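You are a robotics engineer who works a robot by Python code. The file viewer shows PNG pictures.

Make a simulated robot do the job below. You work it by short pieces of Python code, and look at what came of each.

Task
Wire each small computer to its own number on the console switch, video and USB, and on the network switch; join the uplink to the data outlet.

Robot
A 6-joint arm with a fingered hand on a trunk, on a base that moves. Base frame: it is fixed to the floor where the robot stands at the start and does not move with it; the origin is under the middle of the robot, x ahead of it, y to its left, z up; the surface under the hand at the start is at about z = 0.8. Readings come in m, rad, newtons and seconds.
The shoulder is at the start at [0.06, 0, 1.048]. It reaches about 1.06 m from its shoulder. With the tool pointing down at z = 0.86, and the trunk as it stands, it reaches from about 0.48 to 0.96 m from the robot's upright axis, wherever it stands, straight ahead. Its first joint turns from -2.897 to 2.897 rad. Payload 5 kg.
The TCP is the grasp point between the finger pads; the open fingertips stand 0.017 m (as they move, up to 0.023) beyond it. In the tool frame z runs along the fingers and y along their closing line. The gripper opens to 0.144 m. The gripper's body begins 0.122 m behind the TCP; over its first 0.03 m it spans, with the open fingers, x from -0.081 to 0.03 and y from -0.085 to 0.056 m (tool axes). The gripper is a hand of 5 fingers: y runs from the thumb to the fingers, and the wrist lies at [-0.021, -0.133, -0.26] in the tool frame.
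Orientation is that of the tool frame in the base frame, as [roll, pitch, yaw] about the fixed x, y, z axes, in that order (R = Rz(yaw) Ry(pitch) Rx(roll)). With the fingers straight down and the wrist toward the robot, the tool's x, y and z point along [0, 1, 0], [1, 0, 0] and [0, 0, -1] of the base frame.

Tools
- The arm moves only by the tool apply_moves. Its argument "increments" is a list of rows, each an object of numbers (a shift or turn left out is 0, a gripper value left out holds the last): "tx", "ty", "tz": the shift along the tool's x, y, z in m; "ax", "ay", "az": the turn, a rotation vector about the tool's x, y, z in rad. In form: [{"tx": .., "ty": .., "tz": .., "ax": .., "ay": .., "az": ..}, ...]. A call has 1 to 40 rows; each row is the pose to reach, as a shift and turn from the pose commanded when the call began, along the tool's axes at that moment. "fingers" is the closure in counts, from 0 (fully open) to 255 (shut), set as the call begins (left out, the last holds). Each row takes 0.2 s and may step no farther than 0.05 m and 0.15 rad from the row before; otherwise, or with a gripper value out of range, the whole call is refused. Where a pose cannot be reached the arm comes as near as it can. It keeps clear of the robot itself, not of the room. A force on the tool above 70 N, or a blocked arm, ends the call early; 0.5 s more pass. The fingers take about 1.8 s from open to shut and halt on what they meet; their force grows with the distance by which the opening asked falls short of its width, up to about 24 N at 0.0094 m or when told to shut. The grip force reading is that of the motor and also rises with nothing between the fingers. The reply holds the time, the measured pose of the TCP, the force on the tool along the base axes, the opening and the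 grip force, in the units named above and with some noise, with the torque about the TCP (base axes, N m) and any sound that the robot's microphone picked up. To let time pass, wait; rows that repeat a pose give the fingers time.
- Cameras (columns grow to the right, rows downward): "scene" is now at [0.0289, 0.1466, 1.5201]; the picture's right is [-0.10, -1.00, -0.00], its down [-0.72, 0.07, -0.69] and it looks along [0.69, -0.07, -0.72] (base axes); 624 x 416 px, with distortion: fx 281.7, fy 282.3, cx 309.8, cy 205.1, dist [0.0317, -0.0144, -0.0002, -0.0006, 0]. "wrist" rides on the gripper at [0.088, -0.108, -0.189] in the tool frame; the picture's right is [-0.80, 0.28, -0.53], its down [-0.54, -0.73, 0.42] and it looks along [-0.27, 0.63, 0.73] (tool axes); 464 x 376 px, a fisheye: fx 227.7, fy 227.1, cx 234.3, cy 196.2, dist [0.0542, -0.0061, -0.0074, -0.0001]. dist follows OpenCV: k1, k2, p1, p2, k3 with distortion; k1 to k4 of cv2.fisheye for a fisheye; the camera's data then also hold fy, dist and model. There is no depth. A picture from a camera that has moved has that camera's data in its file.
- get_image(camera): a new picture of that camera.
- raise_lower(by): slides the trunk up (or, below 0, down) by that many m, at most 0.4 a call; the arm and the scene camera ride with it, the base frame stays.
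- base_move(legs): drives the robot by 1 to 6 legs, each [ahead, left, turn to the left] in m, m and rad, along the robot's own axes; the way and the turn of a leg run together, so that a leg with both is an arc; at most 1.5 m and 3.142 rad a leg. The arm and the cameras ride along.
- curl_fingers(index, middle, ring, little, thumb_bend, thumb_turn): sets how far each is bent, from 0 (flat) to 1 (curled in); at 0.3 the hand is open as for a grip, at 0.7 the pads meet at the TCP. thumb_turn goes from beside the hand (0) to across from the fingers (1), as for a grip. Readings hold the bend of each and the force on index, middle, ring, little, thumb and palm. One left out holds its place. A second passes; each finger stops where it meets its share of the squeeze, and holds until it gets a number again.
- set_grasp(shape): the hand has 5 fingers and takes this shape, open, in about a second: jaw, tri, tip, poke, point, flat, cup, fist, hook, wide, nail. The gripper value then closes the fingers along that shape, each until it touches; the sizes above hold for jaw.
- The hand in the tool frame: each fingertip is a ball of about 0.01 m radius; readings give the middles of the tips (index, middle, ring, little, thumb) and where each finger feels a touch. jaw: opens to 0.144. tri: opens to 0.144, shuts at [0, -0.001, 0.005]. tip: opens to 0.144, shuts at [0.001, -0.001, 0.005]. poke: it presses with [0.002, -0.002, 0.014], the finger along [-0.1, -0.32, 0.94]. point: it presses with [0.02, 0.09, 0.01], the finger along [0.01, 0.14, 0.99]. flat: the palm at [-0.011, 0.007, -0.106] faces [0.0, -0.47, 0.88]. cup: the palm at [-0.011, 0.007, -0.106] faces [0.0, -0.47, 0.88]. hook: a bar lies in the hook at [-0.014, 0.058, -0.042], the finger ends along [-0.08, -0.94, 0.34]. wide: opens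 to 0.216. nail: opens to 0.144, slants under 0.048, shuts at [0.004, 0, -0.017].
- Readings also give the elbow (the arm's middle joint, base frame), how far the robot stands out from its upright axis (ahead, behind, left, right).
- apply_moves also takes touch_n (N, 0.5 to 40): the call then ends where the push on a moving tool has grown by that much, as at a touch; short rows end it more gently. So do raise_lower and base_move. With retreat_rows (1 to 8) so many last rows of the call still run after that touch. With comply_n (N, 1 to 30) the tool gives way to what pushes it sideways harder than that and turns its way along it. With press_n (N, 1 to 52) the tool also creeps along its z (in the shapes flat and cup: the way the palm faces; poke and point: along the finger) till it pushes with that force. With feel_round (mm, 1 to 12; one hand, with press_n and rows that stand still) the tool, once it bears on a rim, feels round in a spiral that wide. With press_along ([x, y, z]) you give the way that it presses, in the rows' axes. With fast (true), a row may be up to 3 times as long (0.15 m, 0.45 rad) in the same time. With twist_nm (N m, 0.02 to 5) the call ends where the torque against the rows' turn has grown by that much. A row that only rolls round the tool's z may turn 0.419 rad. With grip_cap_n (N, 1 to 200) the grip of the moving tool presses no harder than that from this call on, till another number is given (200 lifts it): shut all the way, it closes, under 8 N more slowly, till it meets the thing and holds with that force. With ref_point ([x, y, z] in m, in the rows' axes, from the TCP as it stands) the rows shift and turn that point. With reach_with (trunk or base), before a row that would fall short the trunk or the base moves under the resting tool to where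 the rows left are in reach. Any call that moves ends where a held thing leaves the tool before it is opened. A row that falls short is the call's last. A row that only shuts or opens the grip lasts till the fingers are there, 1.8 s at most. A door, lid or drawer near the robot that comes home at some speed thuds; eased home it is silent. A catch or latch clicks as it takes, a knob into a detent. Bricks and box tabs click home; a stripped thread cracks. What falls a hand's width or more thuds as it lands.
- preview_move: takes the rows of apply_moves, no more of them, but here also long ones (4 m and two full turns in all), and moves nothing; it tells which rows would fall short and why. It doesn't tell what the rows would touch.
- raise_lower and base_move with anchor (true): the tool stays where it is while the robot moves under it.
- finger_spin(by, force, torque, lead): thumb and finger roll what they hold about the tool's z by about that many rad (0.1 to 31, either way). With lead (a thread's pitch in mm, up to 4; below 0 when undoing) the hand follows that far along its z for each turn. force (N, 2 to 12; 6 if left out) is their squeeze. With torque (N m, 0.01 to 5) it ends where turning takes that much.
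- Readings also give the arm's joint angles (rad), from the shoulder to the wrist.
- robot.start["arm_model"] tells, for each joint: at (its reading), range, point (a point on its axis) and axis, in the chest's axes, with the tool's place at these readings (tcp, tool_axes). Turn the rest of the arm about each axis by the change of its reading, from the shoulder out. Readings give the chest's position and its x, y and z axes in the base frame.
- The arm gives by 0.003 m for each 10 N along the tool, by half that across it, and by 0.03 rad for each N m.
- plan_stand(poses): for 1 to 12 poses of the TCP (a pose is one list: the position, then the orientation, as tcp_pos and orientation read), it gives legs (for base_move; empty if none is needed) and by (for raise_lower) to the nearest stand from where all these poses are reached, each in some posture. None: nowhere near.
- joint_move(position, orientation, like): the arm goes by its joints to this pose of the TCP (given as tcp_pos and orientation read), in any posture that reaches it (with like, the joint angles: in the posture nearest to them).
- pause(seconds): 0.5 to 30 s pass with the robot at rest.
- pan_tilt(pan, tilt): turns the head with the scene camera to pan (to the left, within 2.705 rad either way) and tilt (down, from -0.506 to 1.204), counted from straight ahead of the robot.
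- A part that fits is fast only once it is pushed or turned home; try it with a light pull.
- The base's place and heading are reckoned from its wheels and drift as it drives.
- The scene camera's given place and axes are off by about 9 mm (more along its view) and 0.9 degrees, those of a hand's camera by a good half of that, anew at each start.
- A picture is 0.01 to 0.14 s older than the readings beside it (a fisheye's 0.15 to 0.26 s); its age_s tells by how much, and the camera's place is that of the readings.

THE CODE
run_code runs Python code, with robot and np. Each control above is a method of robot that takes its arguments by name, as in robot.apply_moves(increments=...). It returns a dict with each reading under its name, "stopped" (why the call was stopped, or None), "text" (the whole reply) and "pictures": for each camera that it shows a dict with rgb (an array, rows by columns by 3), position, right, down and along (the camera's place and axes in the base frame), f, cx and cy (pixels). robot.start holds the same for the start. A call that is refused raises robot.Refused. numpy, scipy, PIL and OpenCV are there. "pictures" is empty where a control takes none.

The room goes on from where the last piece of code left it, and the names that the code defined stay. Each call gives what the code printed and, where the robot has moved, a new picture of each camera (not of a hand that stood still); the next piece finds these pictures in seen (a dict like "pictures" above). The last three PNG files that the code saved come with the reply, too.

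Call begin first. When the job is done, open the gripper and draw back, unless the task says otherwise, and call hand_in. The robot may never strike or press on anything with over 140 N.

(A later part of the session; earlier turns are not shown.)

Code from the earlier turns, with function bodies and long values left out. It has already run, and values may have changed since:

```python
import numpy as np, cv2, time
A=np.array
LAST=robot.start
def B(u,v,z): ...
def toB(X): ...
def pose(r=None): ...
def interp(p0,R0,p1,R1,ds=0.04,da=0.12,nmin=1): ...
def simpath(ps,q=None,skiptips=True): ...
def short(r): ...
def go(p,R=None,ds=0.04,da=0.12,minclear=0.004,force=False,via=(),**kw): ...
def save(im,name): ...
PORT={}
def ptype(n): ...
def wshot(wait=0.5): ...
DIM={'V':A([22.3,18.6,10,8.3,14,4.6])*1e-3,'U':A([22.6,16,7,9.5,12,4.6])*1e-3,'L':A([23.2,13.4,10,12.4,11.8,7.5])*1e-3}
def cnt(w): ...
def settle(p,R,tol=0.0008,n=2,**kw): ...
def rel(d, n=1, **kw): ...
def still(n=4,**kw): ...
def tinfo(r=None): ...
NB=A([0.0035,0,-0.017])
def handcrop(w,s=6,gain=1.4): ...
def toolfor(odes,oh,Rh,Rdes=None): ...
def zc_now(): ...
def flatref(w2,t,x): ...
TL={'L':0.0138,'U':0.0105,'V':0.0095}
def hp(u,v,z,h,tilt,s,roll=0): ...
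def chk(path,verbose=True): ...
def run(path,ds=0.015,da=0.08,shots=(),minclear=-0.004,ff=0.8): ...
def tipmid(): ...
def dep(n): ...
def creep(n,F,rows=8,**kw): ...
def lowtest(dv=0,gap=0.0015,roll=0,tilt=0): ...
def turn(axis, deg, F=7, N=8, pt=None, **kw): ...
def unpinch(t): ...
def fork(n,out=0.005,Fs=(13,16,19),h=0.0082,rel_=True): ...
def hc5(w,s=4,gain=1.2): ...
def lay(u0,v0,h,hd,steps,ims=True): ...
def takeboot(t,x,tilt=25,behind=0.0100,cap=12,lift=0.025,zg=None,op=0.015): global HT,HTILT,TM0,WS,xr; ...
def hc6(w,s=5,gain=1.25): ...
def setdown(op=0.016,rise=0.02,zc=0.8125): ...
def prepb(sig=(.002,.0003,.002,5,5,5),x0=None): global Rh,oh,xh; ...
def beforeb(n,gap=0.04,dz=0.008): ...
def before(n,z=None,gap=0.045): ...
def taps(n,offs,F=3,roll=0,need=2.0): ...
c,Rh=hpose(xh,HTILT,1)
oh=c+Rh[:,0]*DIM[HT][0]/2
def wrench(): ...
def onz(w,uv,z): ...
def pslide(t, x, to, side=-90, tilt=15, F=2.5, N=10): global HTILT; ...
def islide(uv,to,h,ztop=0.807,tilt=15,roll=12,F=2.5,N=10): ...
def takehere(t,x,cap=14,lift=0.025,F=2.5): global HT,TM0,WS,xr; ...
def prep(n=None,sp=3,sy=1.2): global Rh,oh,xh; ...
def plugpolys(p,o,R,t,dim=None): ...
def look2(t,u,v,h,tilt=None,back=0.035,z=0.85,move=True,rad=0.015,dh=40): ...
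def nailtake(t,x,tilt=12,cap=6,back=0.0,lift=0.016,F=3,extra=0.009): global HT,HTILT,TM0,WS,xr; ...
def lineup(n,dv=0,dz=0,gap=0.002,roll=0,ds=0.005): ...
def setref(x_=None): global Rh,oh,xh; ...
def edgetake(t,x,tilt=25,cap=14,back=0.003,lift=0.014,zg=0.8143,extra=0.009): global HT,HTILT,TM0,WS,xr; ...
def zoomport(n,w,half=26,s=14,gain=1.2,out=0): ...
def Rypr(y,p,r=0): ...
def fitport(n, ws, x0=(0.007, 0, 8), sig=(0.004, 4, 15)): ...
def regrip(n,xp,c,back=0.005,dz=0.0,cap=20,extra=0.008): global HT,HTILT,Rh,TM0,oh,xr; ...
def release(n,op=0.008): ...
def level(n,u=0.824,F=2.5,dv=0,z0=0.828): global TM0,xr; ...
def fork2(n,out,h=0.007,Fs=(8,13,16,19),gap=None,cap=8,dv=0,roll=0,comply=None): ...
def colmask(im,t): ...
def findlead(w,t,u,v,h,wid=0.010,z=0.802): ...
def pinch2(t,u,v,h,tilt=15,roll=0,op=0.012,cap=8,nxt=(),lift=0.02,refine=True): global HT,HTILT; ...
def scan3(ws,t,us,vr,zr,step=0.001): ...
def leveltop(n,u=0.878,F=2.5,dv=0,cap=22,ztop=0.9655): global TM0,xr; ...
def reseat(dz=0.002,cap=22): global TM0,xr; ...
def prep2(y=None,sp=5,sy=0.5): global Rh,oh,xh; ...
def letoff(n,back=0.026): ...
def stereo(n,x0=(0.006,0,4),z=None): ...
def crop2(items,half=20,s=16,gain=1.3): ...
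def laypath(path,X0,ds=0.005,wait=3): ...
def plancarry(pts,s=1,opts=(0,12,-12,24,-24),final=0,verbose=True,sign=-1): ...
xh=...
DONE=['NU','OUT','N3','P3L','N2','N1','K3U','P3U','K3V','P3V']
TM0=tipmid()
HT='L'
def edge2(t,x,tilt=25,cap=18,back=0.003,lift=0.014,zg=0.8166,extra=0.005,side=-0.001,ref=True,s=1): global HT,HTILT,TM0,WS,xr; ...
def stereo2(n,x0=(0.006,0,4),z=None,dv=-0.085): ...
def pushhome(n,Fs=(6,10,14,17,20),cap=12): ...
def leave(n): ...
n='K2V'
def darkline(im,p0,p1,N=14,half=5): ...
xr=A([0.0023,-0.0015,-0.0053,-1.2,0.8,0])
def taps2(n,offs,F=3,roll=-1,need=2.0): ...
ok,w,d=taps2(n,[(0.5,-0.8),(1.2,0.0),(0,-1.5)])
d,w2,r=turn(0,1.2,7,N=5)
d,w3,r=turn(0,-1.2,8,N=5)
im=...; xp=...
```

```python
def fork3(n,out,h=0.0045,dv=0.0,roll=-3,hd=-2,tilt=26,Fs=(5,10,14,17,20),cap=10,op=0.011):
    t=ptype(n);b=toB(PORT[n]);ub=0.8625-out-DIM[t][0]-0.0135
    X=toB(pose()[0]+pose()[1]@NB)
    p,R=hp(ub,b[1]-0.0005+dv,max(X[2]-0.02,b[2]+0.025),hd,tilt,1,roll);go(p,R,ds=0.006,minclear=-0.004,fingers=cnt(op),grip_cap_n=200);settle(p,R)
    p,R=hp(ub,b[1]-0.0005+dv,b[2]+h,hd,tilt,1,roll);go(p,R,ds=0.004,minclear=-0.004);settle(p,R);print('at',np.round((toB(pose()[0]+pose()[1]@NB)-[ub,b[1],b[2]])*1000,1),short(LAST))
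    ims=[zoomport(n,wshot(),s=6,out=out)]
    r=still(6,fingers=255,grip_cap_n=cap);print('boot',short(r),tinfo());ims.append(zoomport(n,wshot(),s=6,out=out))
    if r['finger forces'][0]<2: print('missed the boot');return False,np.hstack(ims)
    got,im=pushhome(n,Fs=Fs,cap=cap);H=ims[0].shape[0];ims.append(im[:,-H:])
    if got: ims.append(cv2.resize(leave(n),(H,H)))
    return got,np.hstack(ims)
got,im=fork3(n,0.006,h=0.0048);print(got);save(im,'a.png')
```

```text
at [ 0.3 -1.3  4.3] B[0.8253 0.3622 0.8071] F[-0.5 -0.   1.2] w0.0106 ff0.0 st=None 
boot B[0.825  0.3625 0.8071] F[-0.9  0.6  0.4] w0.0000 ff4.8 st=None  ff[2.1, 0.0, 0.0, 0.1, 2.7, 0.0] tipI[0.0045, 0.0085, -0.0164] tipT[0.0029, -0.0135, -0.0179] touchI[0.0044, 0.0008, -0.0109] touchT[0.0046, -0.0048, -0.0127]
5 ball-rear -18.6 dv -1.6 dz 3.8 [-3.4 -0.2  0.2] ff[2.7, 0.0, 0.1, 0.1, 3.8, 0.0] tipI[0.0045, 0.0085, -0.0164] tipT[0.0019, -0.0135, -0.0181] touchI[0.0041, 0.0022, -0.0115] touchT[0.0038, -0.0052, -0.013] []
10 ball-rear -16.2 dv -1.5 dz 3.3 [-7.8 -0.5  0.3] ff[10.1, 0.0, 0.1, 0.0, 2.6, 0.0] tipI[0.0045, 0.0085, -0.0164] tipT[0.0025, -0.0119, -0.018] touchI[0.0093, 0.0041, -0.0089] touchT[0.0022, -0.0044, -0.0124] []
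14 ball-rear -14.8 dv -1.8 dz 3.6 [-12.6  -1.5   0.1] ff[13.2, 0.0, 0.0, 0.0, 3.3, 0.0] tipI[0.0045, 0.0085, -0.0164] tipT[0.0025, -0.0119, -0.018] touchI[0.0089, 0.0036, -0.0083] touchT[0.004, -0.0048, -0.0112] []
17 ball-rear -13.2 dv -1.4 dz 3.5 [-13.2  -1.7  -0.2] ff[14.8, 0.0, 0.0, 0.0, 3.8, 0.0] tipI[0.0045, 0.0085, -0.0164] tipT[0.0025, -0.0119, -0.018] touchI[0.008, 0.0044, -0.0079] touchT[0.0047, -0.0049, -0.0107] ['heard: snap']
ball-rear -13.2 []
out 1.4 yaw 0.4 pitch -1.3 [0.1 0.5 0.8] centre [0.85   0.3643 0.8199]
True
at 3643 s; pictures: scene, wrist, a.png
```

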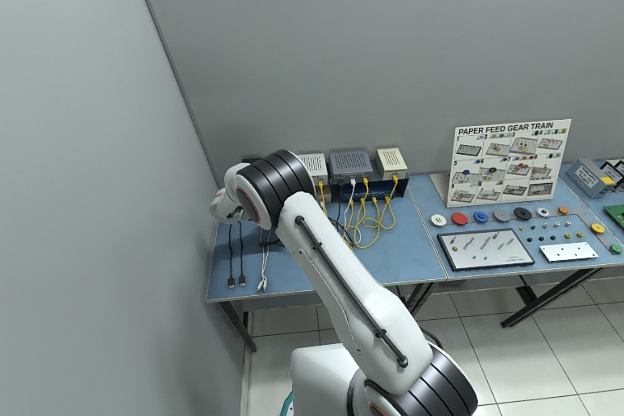

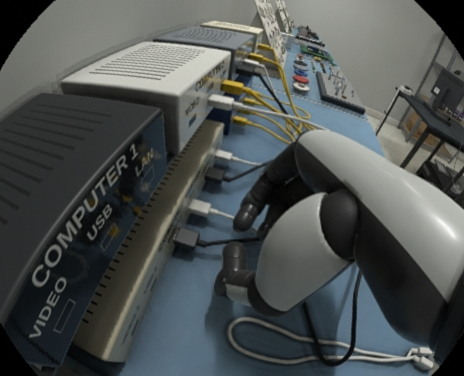

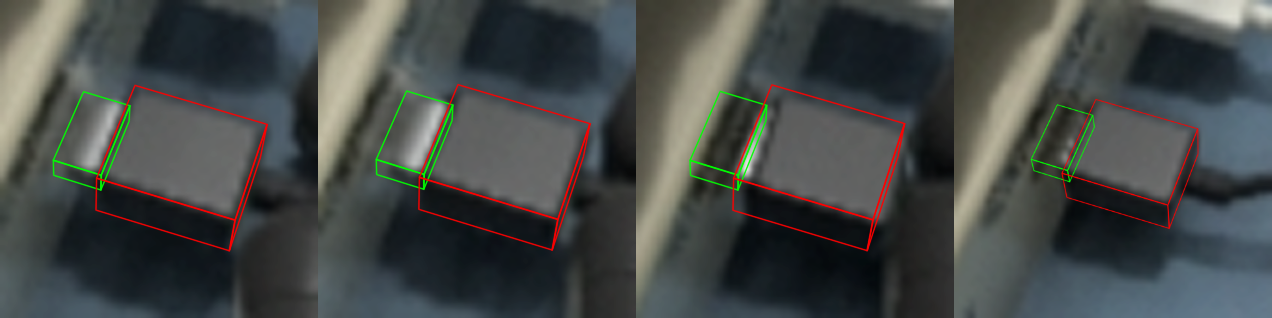

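```python
DONE.append('K2V');n='P2V';rel([-0.04,0,0.07],n=4)
x,im,w=look2('V',0.575,0.225,210,tilt=25,z=0.87,rad=0.025);print(LAST['joint angles']);save(im,'a.png')
```

```text
jmove B[0.6024 0.2398 0.9715] F[ 0.2  0.3 -0.3] w0.0329 ff0.1 st=None  [-0.021, 0.695, 0.0, 1.553, -2.14, -1.911, 1.709]
plug [  0.5849   0.2361 210.0047] coarse [  0.584   0.236 222.   ] 0.69
[-0.023, 0.902, 0.0, 1.531, -2.248, -1.667, 1.531]
at 3656 s; pictures: scene, wrist, a.png
```

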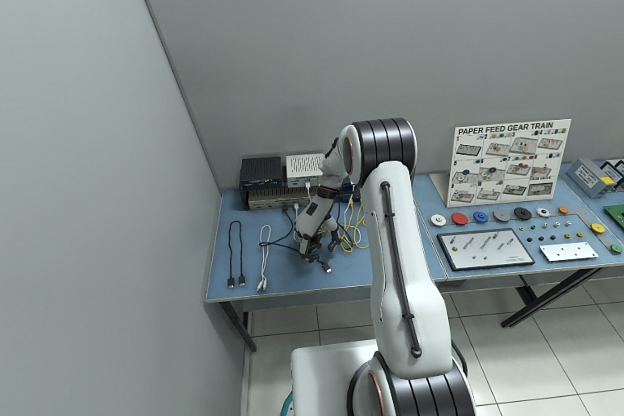

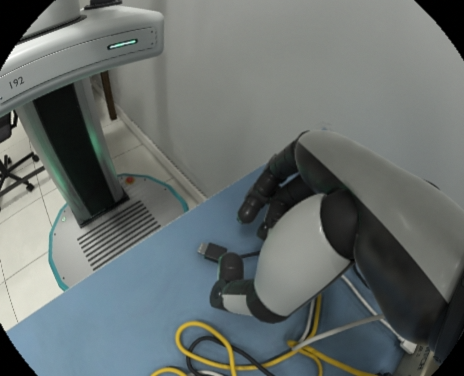

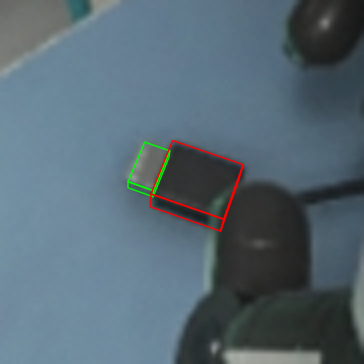

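```python
im=edge2('V',x,back=0.0045,extra=0.008,lift=0.016,cap=20,zg=0.8160);save(im,'a.png')
path=plancarry([(0.595,0.26,0.87,185),(0.62,0.29,0.90,140),(0.66,0.32,0.92,90),(0.70,0.335,0.94,45),(0.75,0.335,0.965,12),(0.79,0.33,0.985,0)]);print(path and chk(path))
```

```text
down zc 0.8178 0.0254 ff[0.1, 0.0, 0.0, 0.0, 0.1, 0.0] tipI[0.0029, 0.0238, -0.0163] tipT[0.0021, -0.0234, -0.0179] touchINone touchTNone None
not down
plan 0.72 [-0.53  0.62  0.    1.69  2.6  -1.28  0.03]
True [-0.53  0.62  0.    1.69  2.6  -1.28  0.03] (0.045405686955138934, 'table', 1) 0.29 would fall short: row 17, 18, 19, 20, 21 (row 17: joint 4 at its end (1 is at the shoulder); short by 0.004 m and 1.431 rad; another posture of the arm reaches the last pose; with reach_with the robot
False
at 3662 s; pictures: scene, wrist, a.png
```

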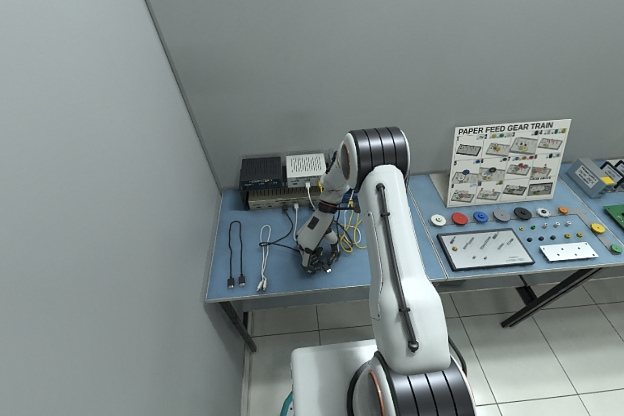

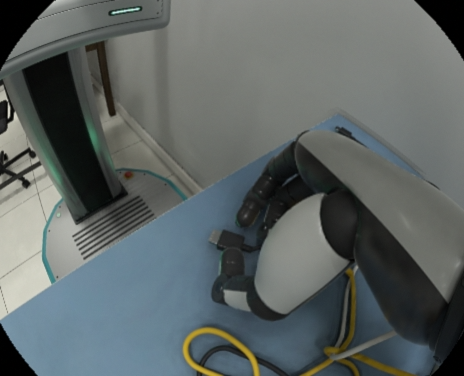

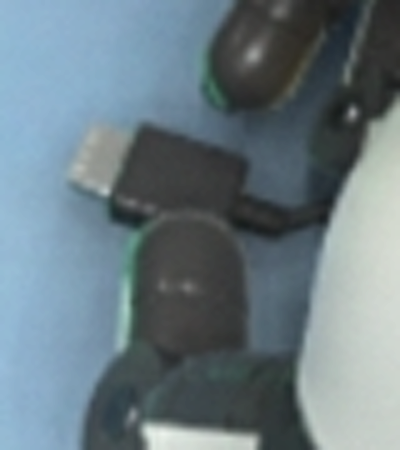

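```python
def closeup(t,x,zg,cap=20,lift=0.016,ref=True):
    global xr,TM0,WS
    if abs(zc_now()-zg)>0.0005: rel([0,0,zg-zc_now()],n=2,touch_n=3);still(3)
    print('zc %.4f'%zc_now(),tinfo());w1=wshot()
    r=still(10,fingers=255,grip_cap_n=cap);print('shut zc %.4f'%zc_now(),short(r),tinfo());w2=wshot();TM0=tipmid()
    r=rel([0,0,lift],n=max(2,int(lift/0.004)));r=still(3);print('up',short(r),tinfo());WS=(w1,w2,wshot())
    im=np.hstack([handcrop(w_,4) for w_ in WS])
    if ref: xr,im0=flatref(w2,t,x);im=np.hstack([im,cv2.resize(im0,(360,360))])
    return im
im=closeup('V',x,0.8160);save(im,'a.png')
path=plancarry([(0.595,0.26,0.86,185),(0.625,0.29,0.875,140),(0.67,0.32,0.885,90),(0.705,0.335,0.90,45),(0.745,0.335,0.95,12),(0.79,0.33,0.985,0)]);print(path and chk(path))
q=A(LAST['joint angles']);p0,R0=pose()
for p,R in path:
    ok,q,w_,mj=simpath(interp(p0,R0,p,R,0.02,0.08),q);p0,R0=p,R;print(np.round(q,2))
```

```text
zc 0.8158 ff[0.0, 0.1, 0.0, 0.0, 0.0, 0.1] tipI[0.0029, 0.0238, -0.0163] tipT[0.0021, -0.0234, -0.0179] touchINone touchTNone
shut zc 0.8166 B[0.5863 0.2404 0.7997] F[ 1.3 -0.3  2.8] w0.0112 ff19.6 st=None  ff[16.9, 0.1, 0.0, 0.0, 17.6, 0.0] tipI[0.0049, 0.0164, -0.0144] tipT[0.0038, -0.0194, -0.0178] touchI[-0.0005, 0.0088, -0.0073] touchT[-0.0021, -0.0112, -0.0068]
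up B[0.5859 0.2403 0.815 ] F[-0.2 -0.1  0. ] w0.0110 ff8.6 st=None  ff[9.1, 0.1, 0.0, 0.0, 9.1, 0.0] tipI[0.004, 0.0172, -0.0144] tipT[0.0033, -0.0194, -0.0166] touchI[-0.0016, 0.0086, -0.0074] touchT[-0.0023, -0.0108, -0.0064]
flatref [ 0.0063 -0.0016 -0.0042  6.7464  0.3052  0.0805]
plan 0.7 [-0.53  0.62  0.    1.69  2.6  -1.28  0.03]
True [-0.53  0.62  0.    1.69  2.6  -1.28  0.03] (0.05468571266207114, 'table', 1) 0.24 would fall short: row 17, 18, 19, 20, 21 (row 17: joint 4 at its end (1 is at the shoulder); short by 0.005 m and 1.449 rad; another posture of the arm reaches the last pose; with reach_with the robot
False
[ 0.07  0.83  0.    1.71 -2.1  -1.42  1.57]
[ 0.14  0.65  0.    2.04 -1.69 -0.98  1.54]
[-0.07  0.48  0.    2.36 -0.49 -0.58  1.07]
[-0.46  0.47  0.    2.29  1.33 -0.62  0.3 ]
[-0.57  0.54  0.    1.95  2.34 -1.04  0.05]
[-0.53  0.62  0.    1.69  2.6  -1.28  0.03]
at 3670 s; pictures: scene, wrist, a.png
```

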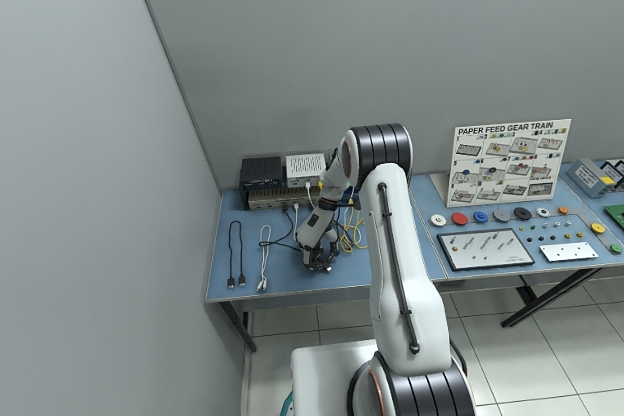

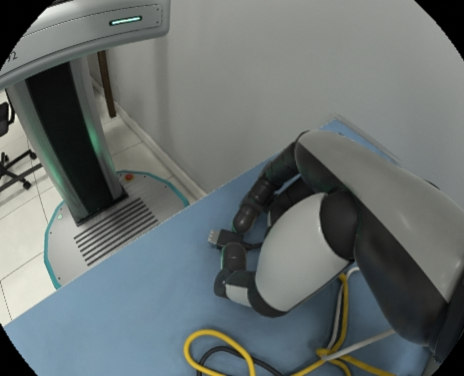

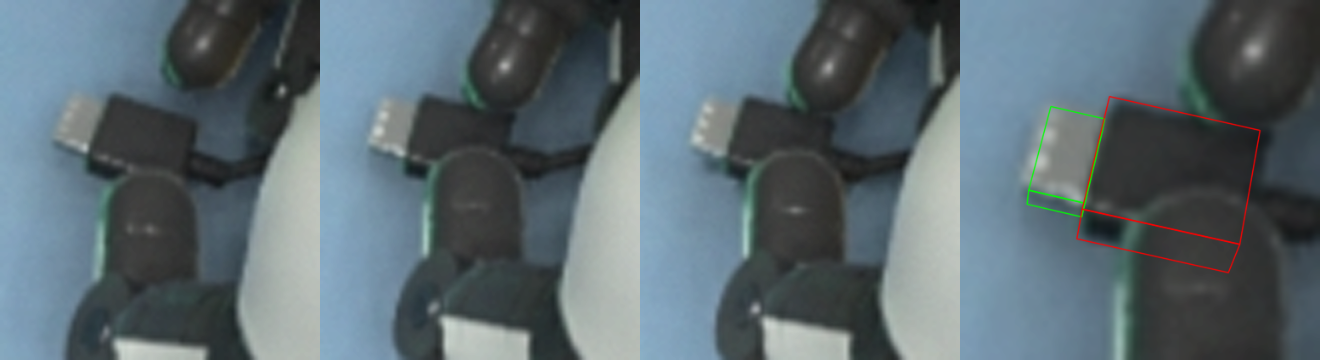

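```python
run(path[:2],ds=0.012,da=0.05);ok=chk(path[2:])
if ok: run(path[2:],ds=0.012,da=0.05,shots=(1,3));setref([xr[0],xr[1],xr[2],xr[3],0,0]);save(prep2(sy=3,sp=2),'b.png')
```

```text
0 B[0.5921 0.2593 0.8425] F[-0.1 -0.5  0.3] w0.0110 ff9.3 st=None  9.0 []
1 B[0.6225 0.2929 0.8591] F[ 0.  -0.4 -0.6] w0.0109 ff9.0 st=None  8.5 []
True [-0.53  0.63  0.    1.68  2.6  -1.28  0.03] (0.08374516427806689, 'rack', 1) 0.24 every row is in reach

0 B[0.6677 0.325  0.867 ] F[-0.3  0.   1.4] w0.0107 ff8.7 st=None  9.0 []
1 B[0.7091 0.3367 0.8842] F[0.3 0.3 0.2] w0.0099 ff9.4 st=None  9.7 []
2 B[0.748  0.3353 0.9323] F[ 0.4  0.  -0.1] w0.0099 ff9.0 st=None  16.5 []
3 B[0.7947 0.3308 0.9684] F[-0.2  0.8  0. ] w0.0100 ff9.1 st=None  12.5 []
hand [ 0.0059 -0.0016 -0.0039  3.5813 -1.2853  0.0634] ref [ 0.0063 -0.0016 -0.0042  6.7464  0.3052  0.0805] w 0.0101 ff[9.4, 0.1, 0.0, 0.0, 9.6, 0.0] tipI[0.0039, 0.0146, -0.0151] tipT[0.003, -0.0189, -0.0165] touchI[-0.0023, 0.0096, -0.0071] touchT[-0.0017, -0.0111, -0.0071]
at 3691 s; pictures: scene, wrist, a.png, b.png
```

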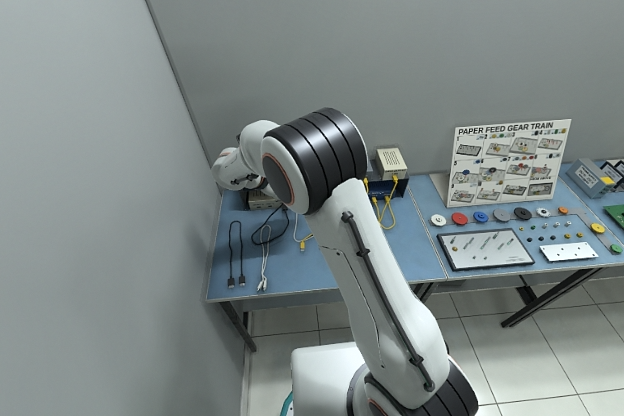

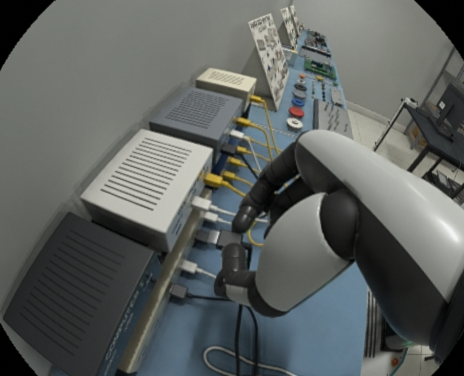

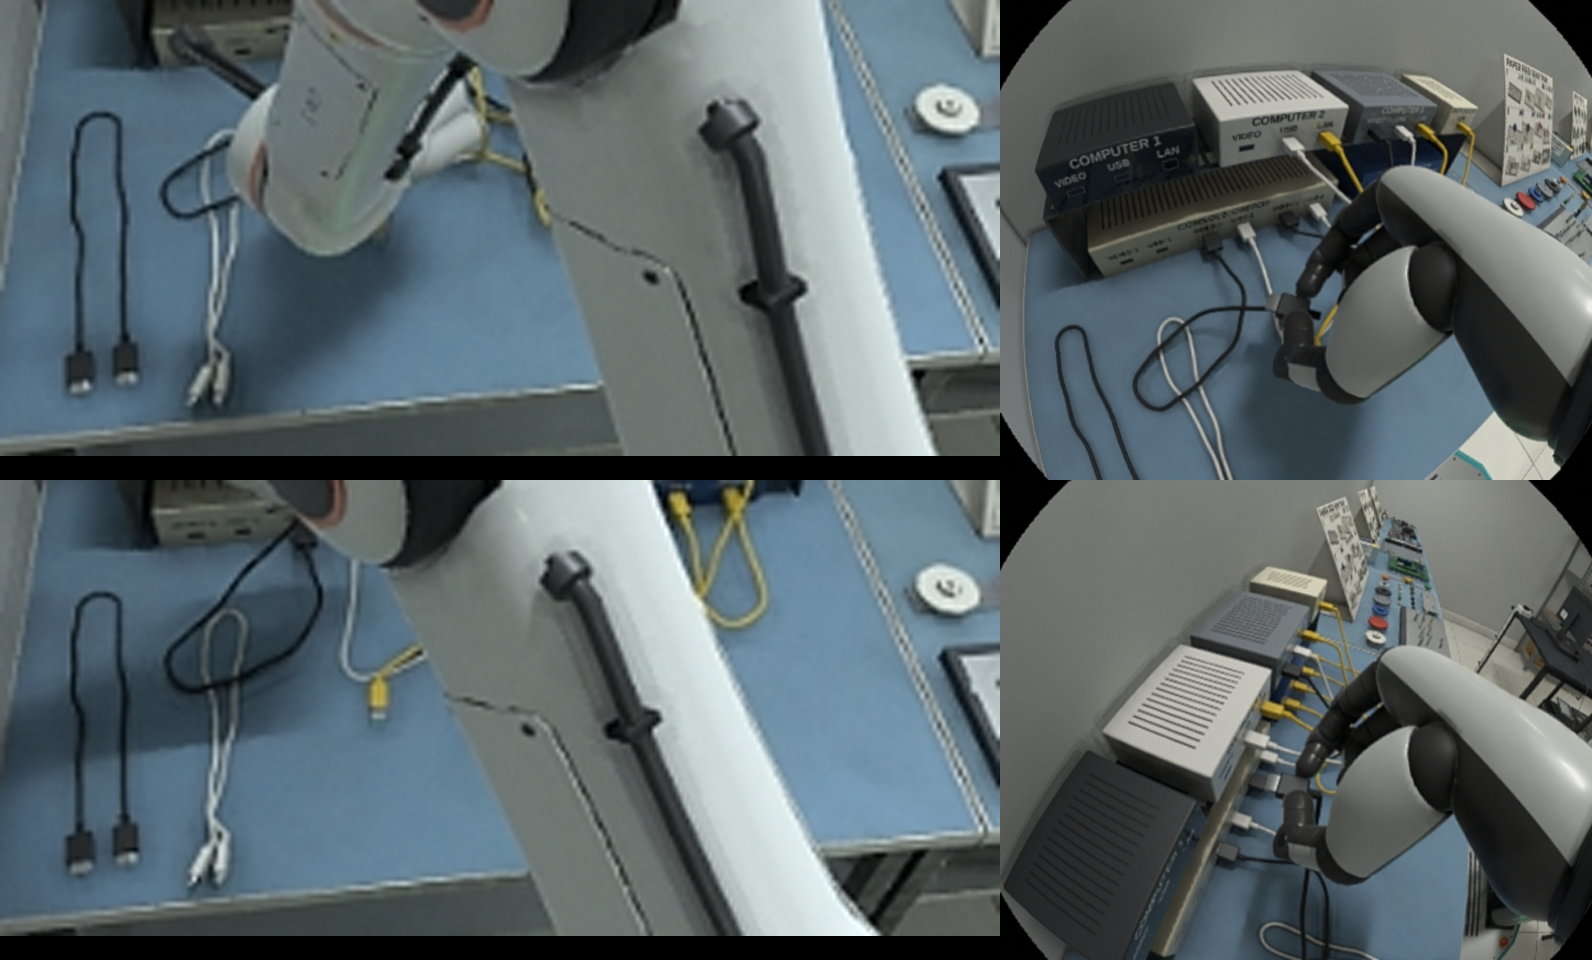

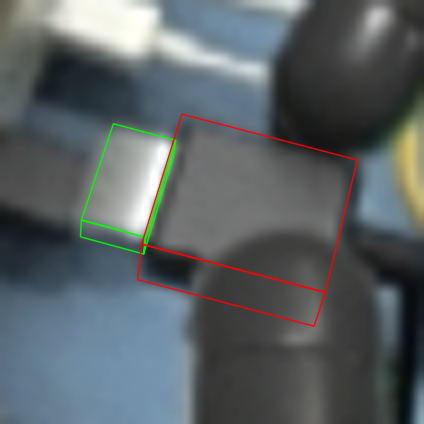

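```python
xr=xh.copy()
path=plancarry([(0.72,0.31,1.06,8),(0.63,0.31,1.13,15),(0.58,0.33,1.08,12),(0.575,0.35,0.99,8),(0.65,0.345,0.97,5),(0.72,0.335,0.975,0),(0.79,0.33,0.98,0)]);ok=path and chk(path)
if ok: run(path,ds=0.012,da=0.05,shots=(1,4,6))
```

```text
plan 0.4 [-0.53  0.63  0.    1.69  2.59 -1.26  0.03]
True [-0.53  0.63  0.    1.69  2.59 -1.26  0.03] (0.08114893550946611, 'rack', 1) 0.09 every row is in reach

0 B[0.7229 0.3089 1.044 ] F[0.  0.9 0.6] w0.0106 ff8.6 st=None  9.2 []
1 B[0.6334 0.311  1.1143] F[-0.1 -0.7 -0.2] w0.0104 ff8.9 st=None  8.8 []
2 B[0.5836 0.3308 1.0604] F[-0.6 -0.1 -0.4] w0.0105 ff8.8 st=None  8.9 []
3 B[0.5791 0.3539 0.973 ] F[ 0.5  0.1 -0.7] w0.0105 ff8.8 st=None  9.0 []
4 B[0.6563 0.3441 0.9538] F[ 0.2 -0.1 -0.3] w0.0105 ff8.7 st=None  8.9 []
5 B[0.7244 0.3339 0.96  ] F[ 0.3 -1.   0.5] w0.0105 ff8.7 st=None  9.0 []
6 B[0.7942 0.3284 0.9609] F[-0.3  0.4 -0.3] w0.0105 ff8.9 st=None  9.0 []
at 3707 s; pictures: scene, wrist, a.png
```

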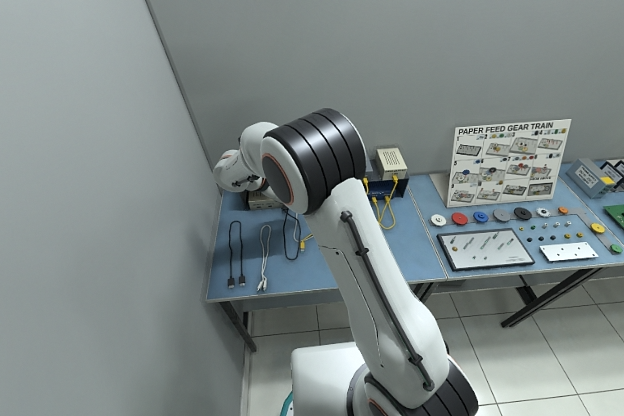

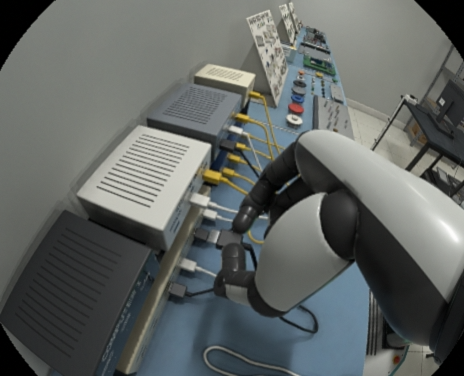

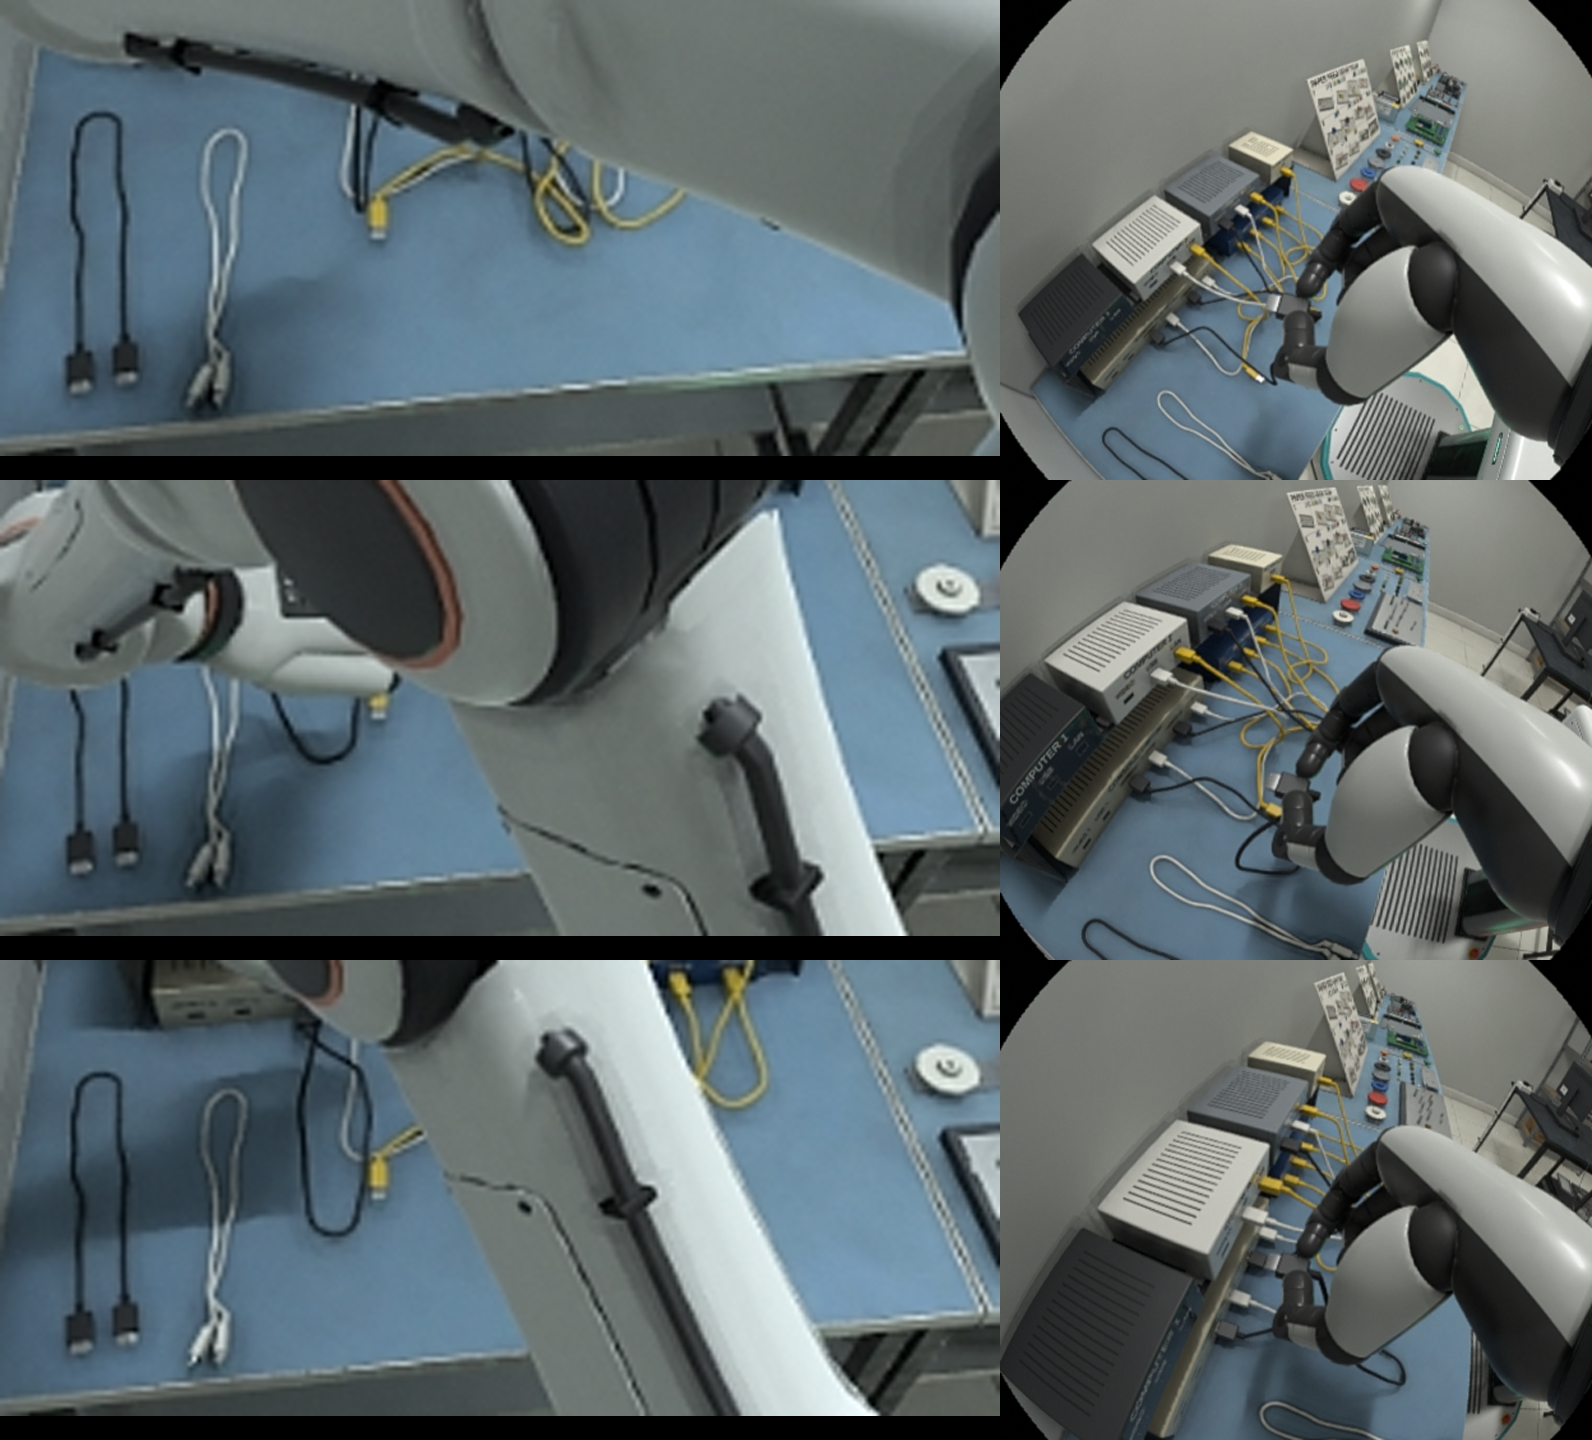

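```python
im=leveltop(n,cap=20,u=0.874,dv=-0.012,ztop=0.968);save(im,'a.png')
```

```text
zc 0.9820 ff[16.6, 0.1, 0.0, 0.0, 17.2, 0.0] tipI[0.0045, 0.0164, -0.0151] tipT[0.0031, -0.0183, -0.0168] touchI[-0.0012, 0.0092, -0.0071] touchT[-0.0019, -0.0112, -0.0069] 0.0105 [-0.55, 0.5, 2.58]
hand [ 0.0061 -0.0011 -0.0033  3.9004  0.0178  0.0872] ref [ 0.0059 -0.0016 -0.0039  3.5813  0.      0.0634] w 0.0104 ff[18.7, 0.1, 0.0, 0.0, 19.2, 0.0] tipI[0.0045, 0.0164, -0.0151] tipT[0.0031, -0.0183, -0.0168] touchI[-0.0007, 0.0086, -0.0072] touchT[-0.0017, -0.0113, -0.0069]
plug centre [0.8833 0.3056 0.9709] expected z 0.973
hand [ 0.0065 -0.0018 -0.0043  1.5784  0.5723  0.2114] ref [ 0.0061 -0.0011 -0.0033  3.9004  0.0178  0.0872] w 0.0103 ff[8.9, 0.0, 0.1, 0.0, 9.3, 0.0] tipI[0.0042, 0.0149, -0.0153] tipT[0.0041, -0.0185, -0.0177] touchI[-0.0018, 0.0088, -0.0075] touchT[-0.0011, -0.0121, -0.007]
at 3720 s; pictures: scene, wrist, a.png
```

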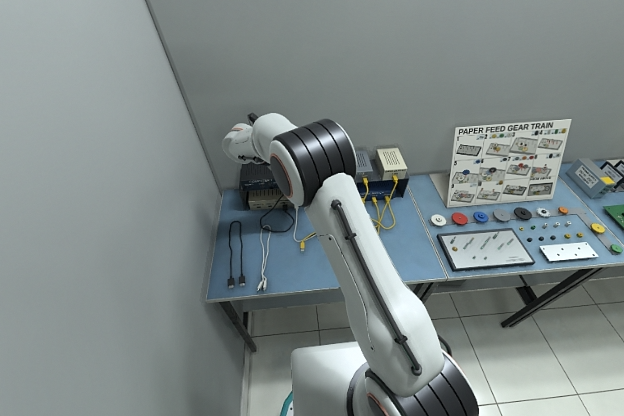

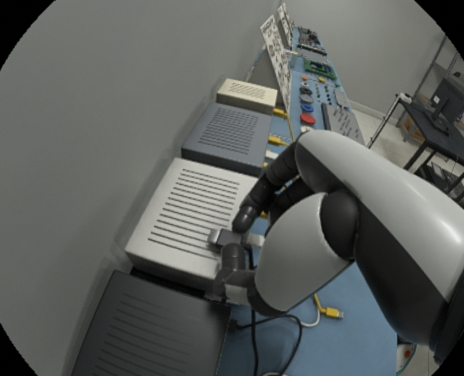

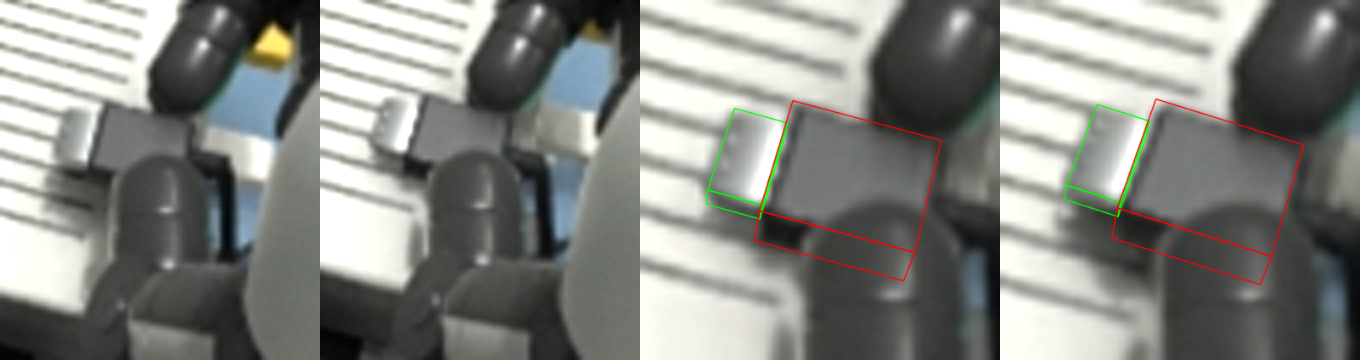

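```python
xr=A([.0063,-.0015,-.0039,2.5,0,0]);setref(xr)
rel([-0.075,0,0.002],n=10)
p,R=toolfor(PORT[n]+B(-TL[HT]-0.035,0,0.03),oh,Rh);go(p,R,ds=0.006,da=0.04,minclear=-0.004)
p,R=toolfor(PORT[n]+B(-TL[HT]-0.012,0.002,0),oh,Rh);go(p,R,ds=0.005,minclear=-0.004)
im=prep2(sp=3);print(short(LAST));w=wshot()
save(np.hstack([im,cv2.resize(zoomport(n,w,out=TL[HT]+0.012),im.shape[:2])]),'a.png')
```

```text
hand [ 0.0058 -0.0015 -0.0039  2.1755 -0.4279  0.1237] ref [ 0.0063 -0.0015 -0.0039  2.5     0.      0.    ] w 0.0106 ff[9.2, 0.0, 0.0, 0.1, 9.3, 0.0] tipI[0.0042, 0.0149, -0.0153] tipT[0.0013, -0.0192, -0.0173] touchI[-0.0009, 0.0084, -0.0068] touchT[-0.0025, -0.0107, -0.0069]
B[0.825  0.3197 0.9257] F[-0.1 -0.1 -0.2] w0.0106 ff8.9 st=None
at 3727 s; pictures: scene, wrist, a.png
```

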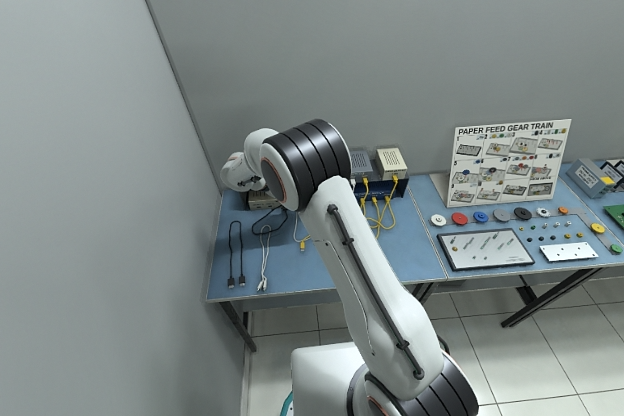

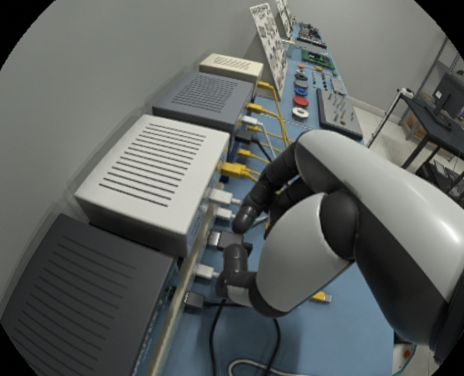

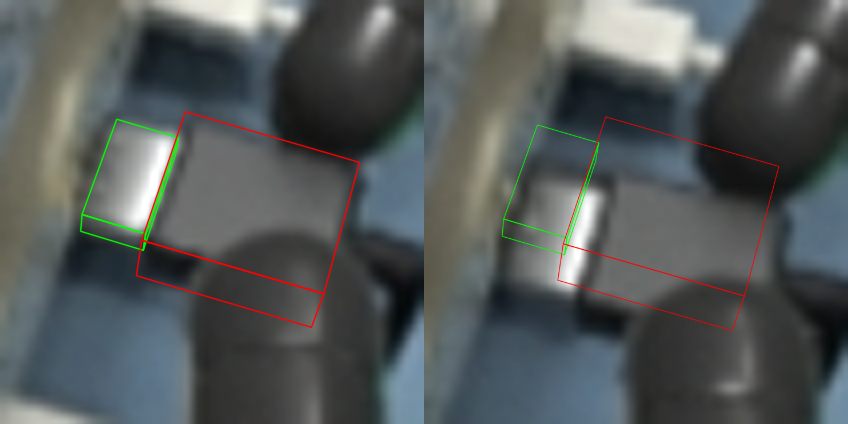

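```python
rel([-0.012,0,0.002],n=4);xh[4]=-15;im=prep2(sp=10);print(short(LAST));save(np.hstack([im,cv2.resize(handcrop(wshot(),5),im.shape[:2])]),'a.png')
```

```text
hand [ 0.005  -0.0015 -0.0036  1.9709 -6.2162 -0.0168] ref [ 0.0063 -0.0015 -0.0039  2.5     0.      0.    ] w 0.0107 ff[9.3, 0.0, 0.0, 0.0, 9.5, 0.1] tipI[0.0042, 0.0149, -0.0153] tipT[0.0037, -0.019, -0.0174] touchI[-0.0022, 0.0092, -0.007] touchT[-0.003, -0.0111, -0.0074]
B[0.8129 0.319  0.9284] F[ 0.   0.2 -0.2] w0.0107 ff8.6 st=None
at 3729 s; pictures: scene, wrist, a.png
```

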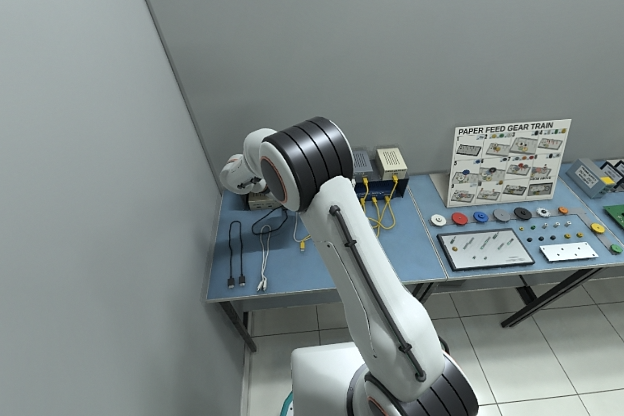

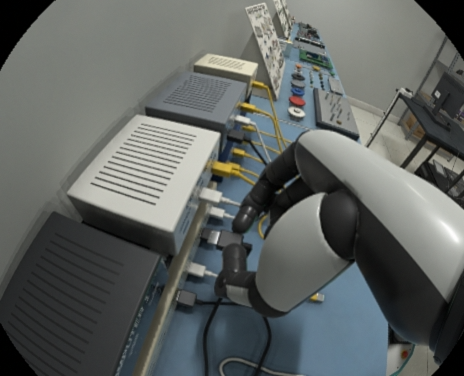

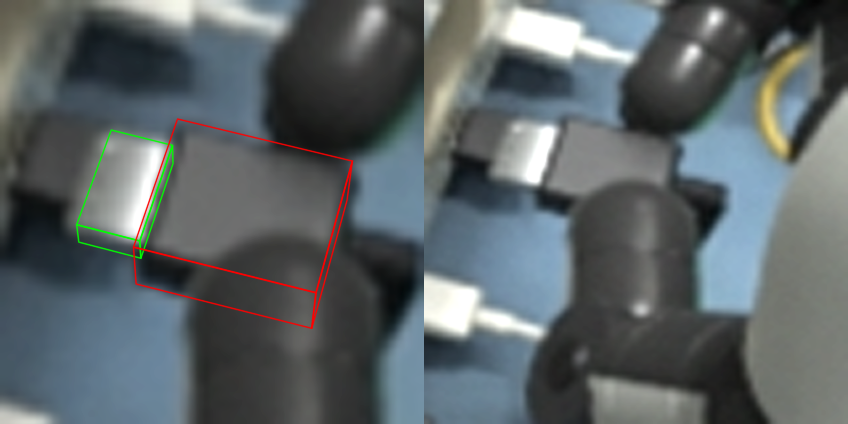

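```python
path=plancarry([(0.74,0.30,1.02,5),(0.64,0.29,1.11,15),(0.58,0.31,1.07,12),(0.565,0.335,0.97,8),(0.64,0.335,0.94,5),(0.72,0.33,0.945,0),(0.79,0.325,0.945,0)]);ok=path and chk(path)
if ok: run(path,ds=0.012,da=0.05,shots=(6,));save(np.hstack([prep2(sp=8),prep2(sp=8)]),'b.png')
```

```text
plan 0.39 [-0.52  0.69  0.    1.7   2.54 -1.21  0.07]
True [-0.52  0.69  0.    1.7   2.54 -1.21  0.07] (0.06884359237279136, 'rack', 1) 0.1 every row is in reach

0 B[0.7436 0.3008 1.0026] F[-0.1  0.3  0.1] w0.0101 ff9.5 st=None  8.4 []
1 B[0.6453 0.2895 1.0944] F[ 0.5  0.4 -0.4] w0.0101 ff8.9 st=None  8.8 []
2 B[0.5821 0.3121 1.0517] F[ 0.7 -0.9  0.5] w0.0100 ff8.9 st=None  8.3 []
3 B[0.5686 0.3368 0.9537] F[-0.5  0.1 -0.6] w0.0100 ff8.7 st=None  8.5 []
4 B[0.6448 0.3348 0.9234] F[-0.4 -0.3  0.9] w0.0104 ff9.2 st=None  9.3 []
5 B[0.7246 0.3309 0.9274] F[ 0.7  1.  -1. ] w0.0106 ff8.8 st=None  9.1 []
6 B[0.7935 0.324  0.9282] F[-0.   0.1 -0.3] w0.0106 ff8.7 st=None  9.1 []
hand [ 0.0054 -0.0015 -0.0037  1.9395 -3.8194 -0.0206] ref [ 0.0063 -0.0015 -0.0039  2.5     0.      0.    ] w 0.0106 ff[9.1, 0.0, 0.0, 0.1, 9.2, 0.0] tipI[0.004, 0.0154, -0.0149] tipT[0.0037, -0.019, -0.0174] touchI[-0.002, 0.0093, -0.0063] touchT[-0.0018, -0.0112, -0.0082]
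hand [ 0.0054 -0.0015 -0.0037  1.956  -3.8545 -0.0072] ref [ 0.0063 -0.0015 -0.0039  2.5     0.      0.    ] w 0.0106 ff[9.1, 0.0, 0.1, 0.0, 9.2, 0.0] tipI[0.004, 0.0154, -0.0149] tipT[0.0037, -0.019, -0.0174] touchI[-0.0029, 0.0084, -0.0071] touchT[-0.0023, -0.011, -0.0061]
at 3746 s; pictures: scene, wrist, a.png, b.png
```

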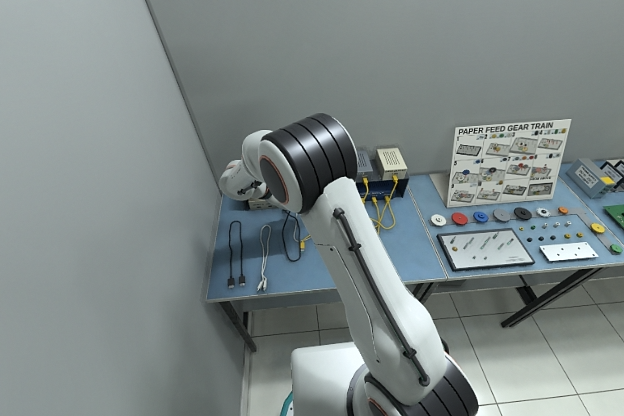

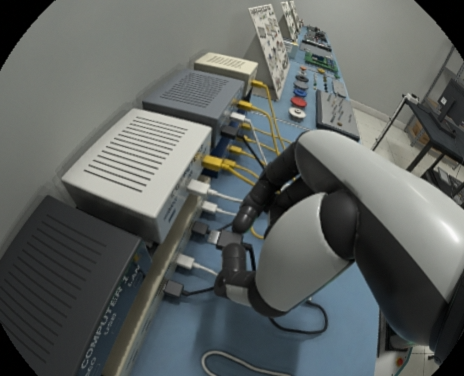

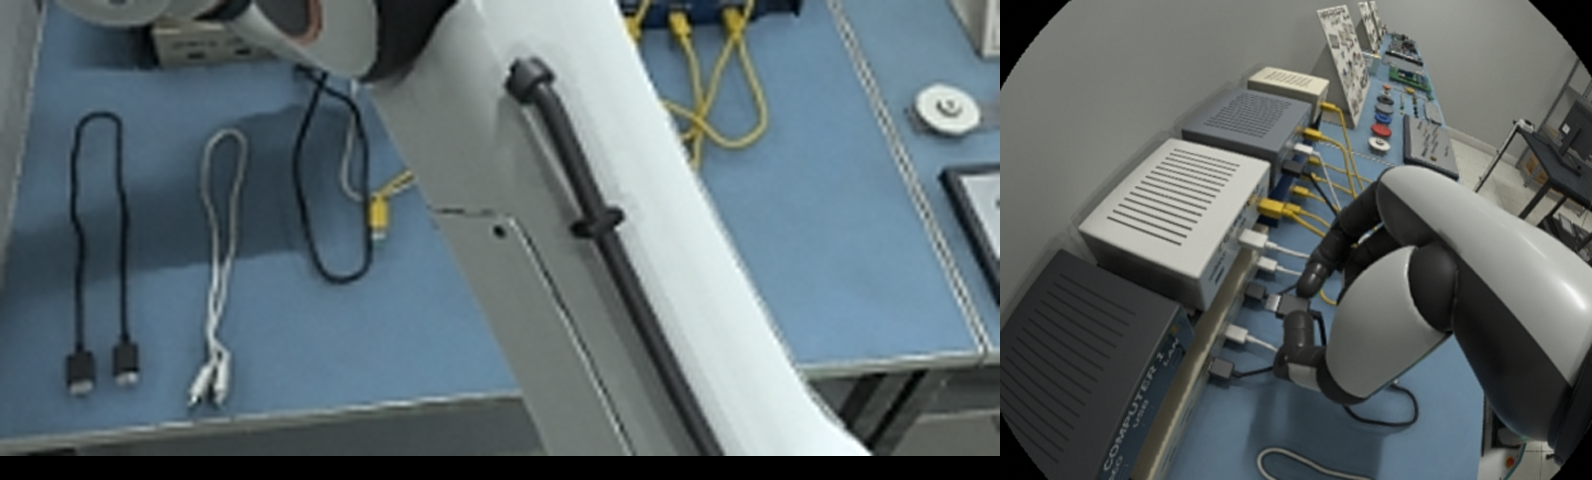

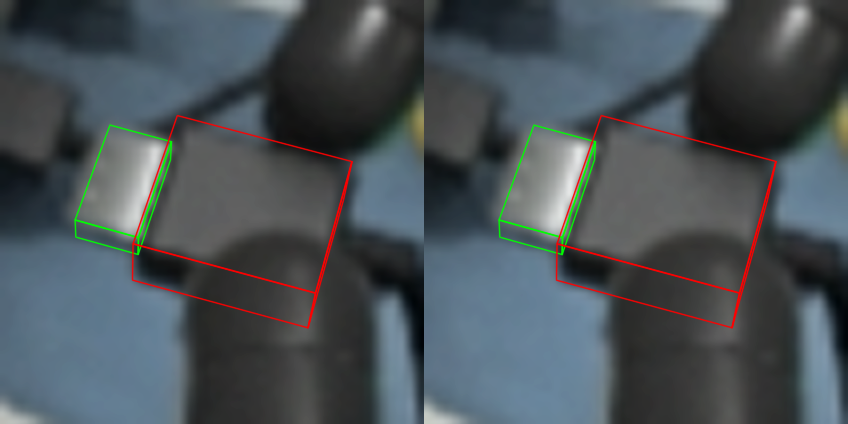

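```python
p,R=toolfor(PORT[n]+B(-TL[HT]-0.010,0.001,0),oh,Rh);go(p,R,ds=0.004,minclear=-0.004);im=prep2(sp=4)
lineup(n,0,0,roll=-1);d,w,r=creep(n,3,rows=12);save(np.hstack([im,cv2.resize(zoomport(n,w,out=TL[HT]-d[0]/1000,s=10),im.shape[:2])]),'a.png')
```

```text
hand [ 0.0052 -0.0015 -0.0026  2.2345 -0.8956  0.2414] ref [ 0.0063 -0.0015 -0.0039  2.5     0.      0.    ] w 0.0106 ff[9.1, 0.0, 0.0, 0.1, 9.1, 0.1] tipI[0.004, 0.0154, -0.0149] tipT[0.0037, -0.019, -0.0174] touchI[-0.0019, 0.0084, -0.0069] touchT[-0.0022, -0.0113, -0.0061]
align corr mm [ 3.4  0.4 -0.1]
creep 3 N depth [ 2.4 -1.6  0.4] F [-2.9 -0.8 -0. ] ff[18.4, 0.0, 0.0, 0.0, 17.6, 0.0] tipI[0.0049, 0.0159, -0.0145] tipT[0.0037, -0.019, -0.0174] touchI[-0.0024, 0.0089, -0.0074] touchT[-0.0023, -0.0108, -0.0072] []
at 3757 s; pictures: scene, wrist, a.png
```

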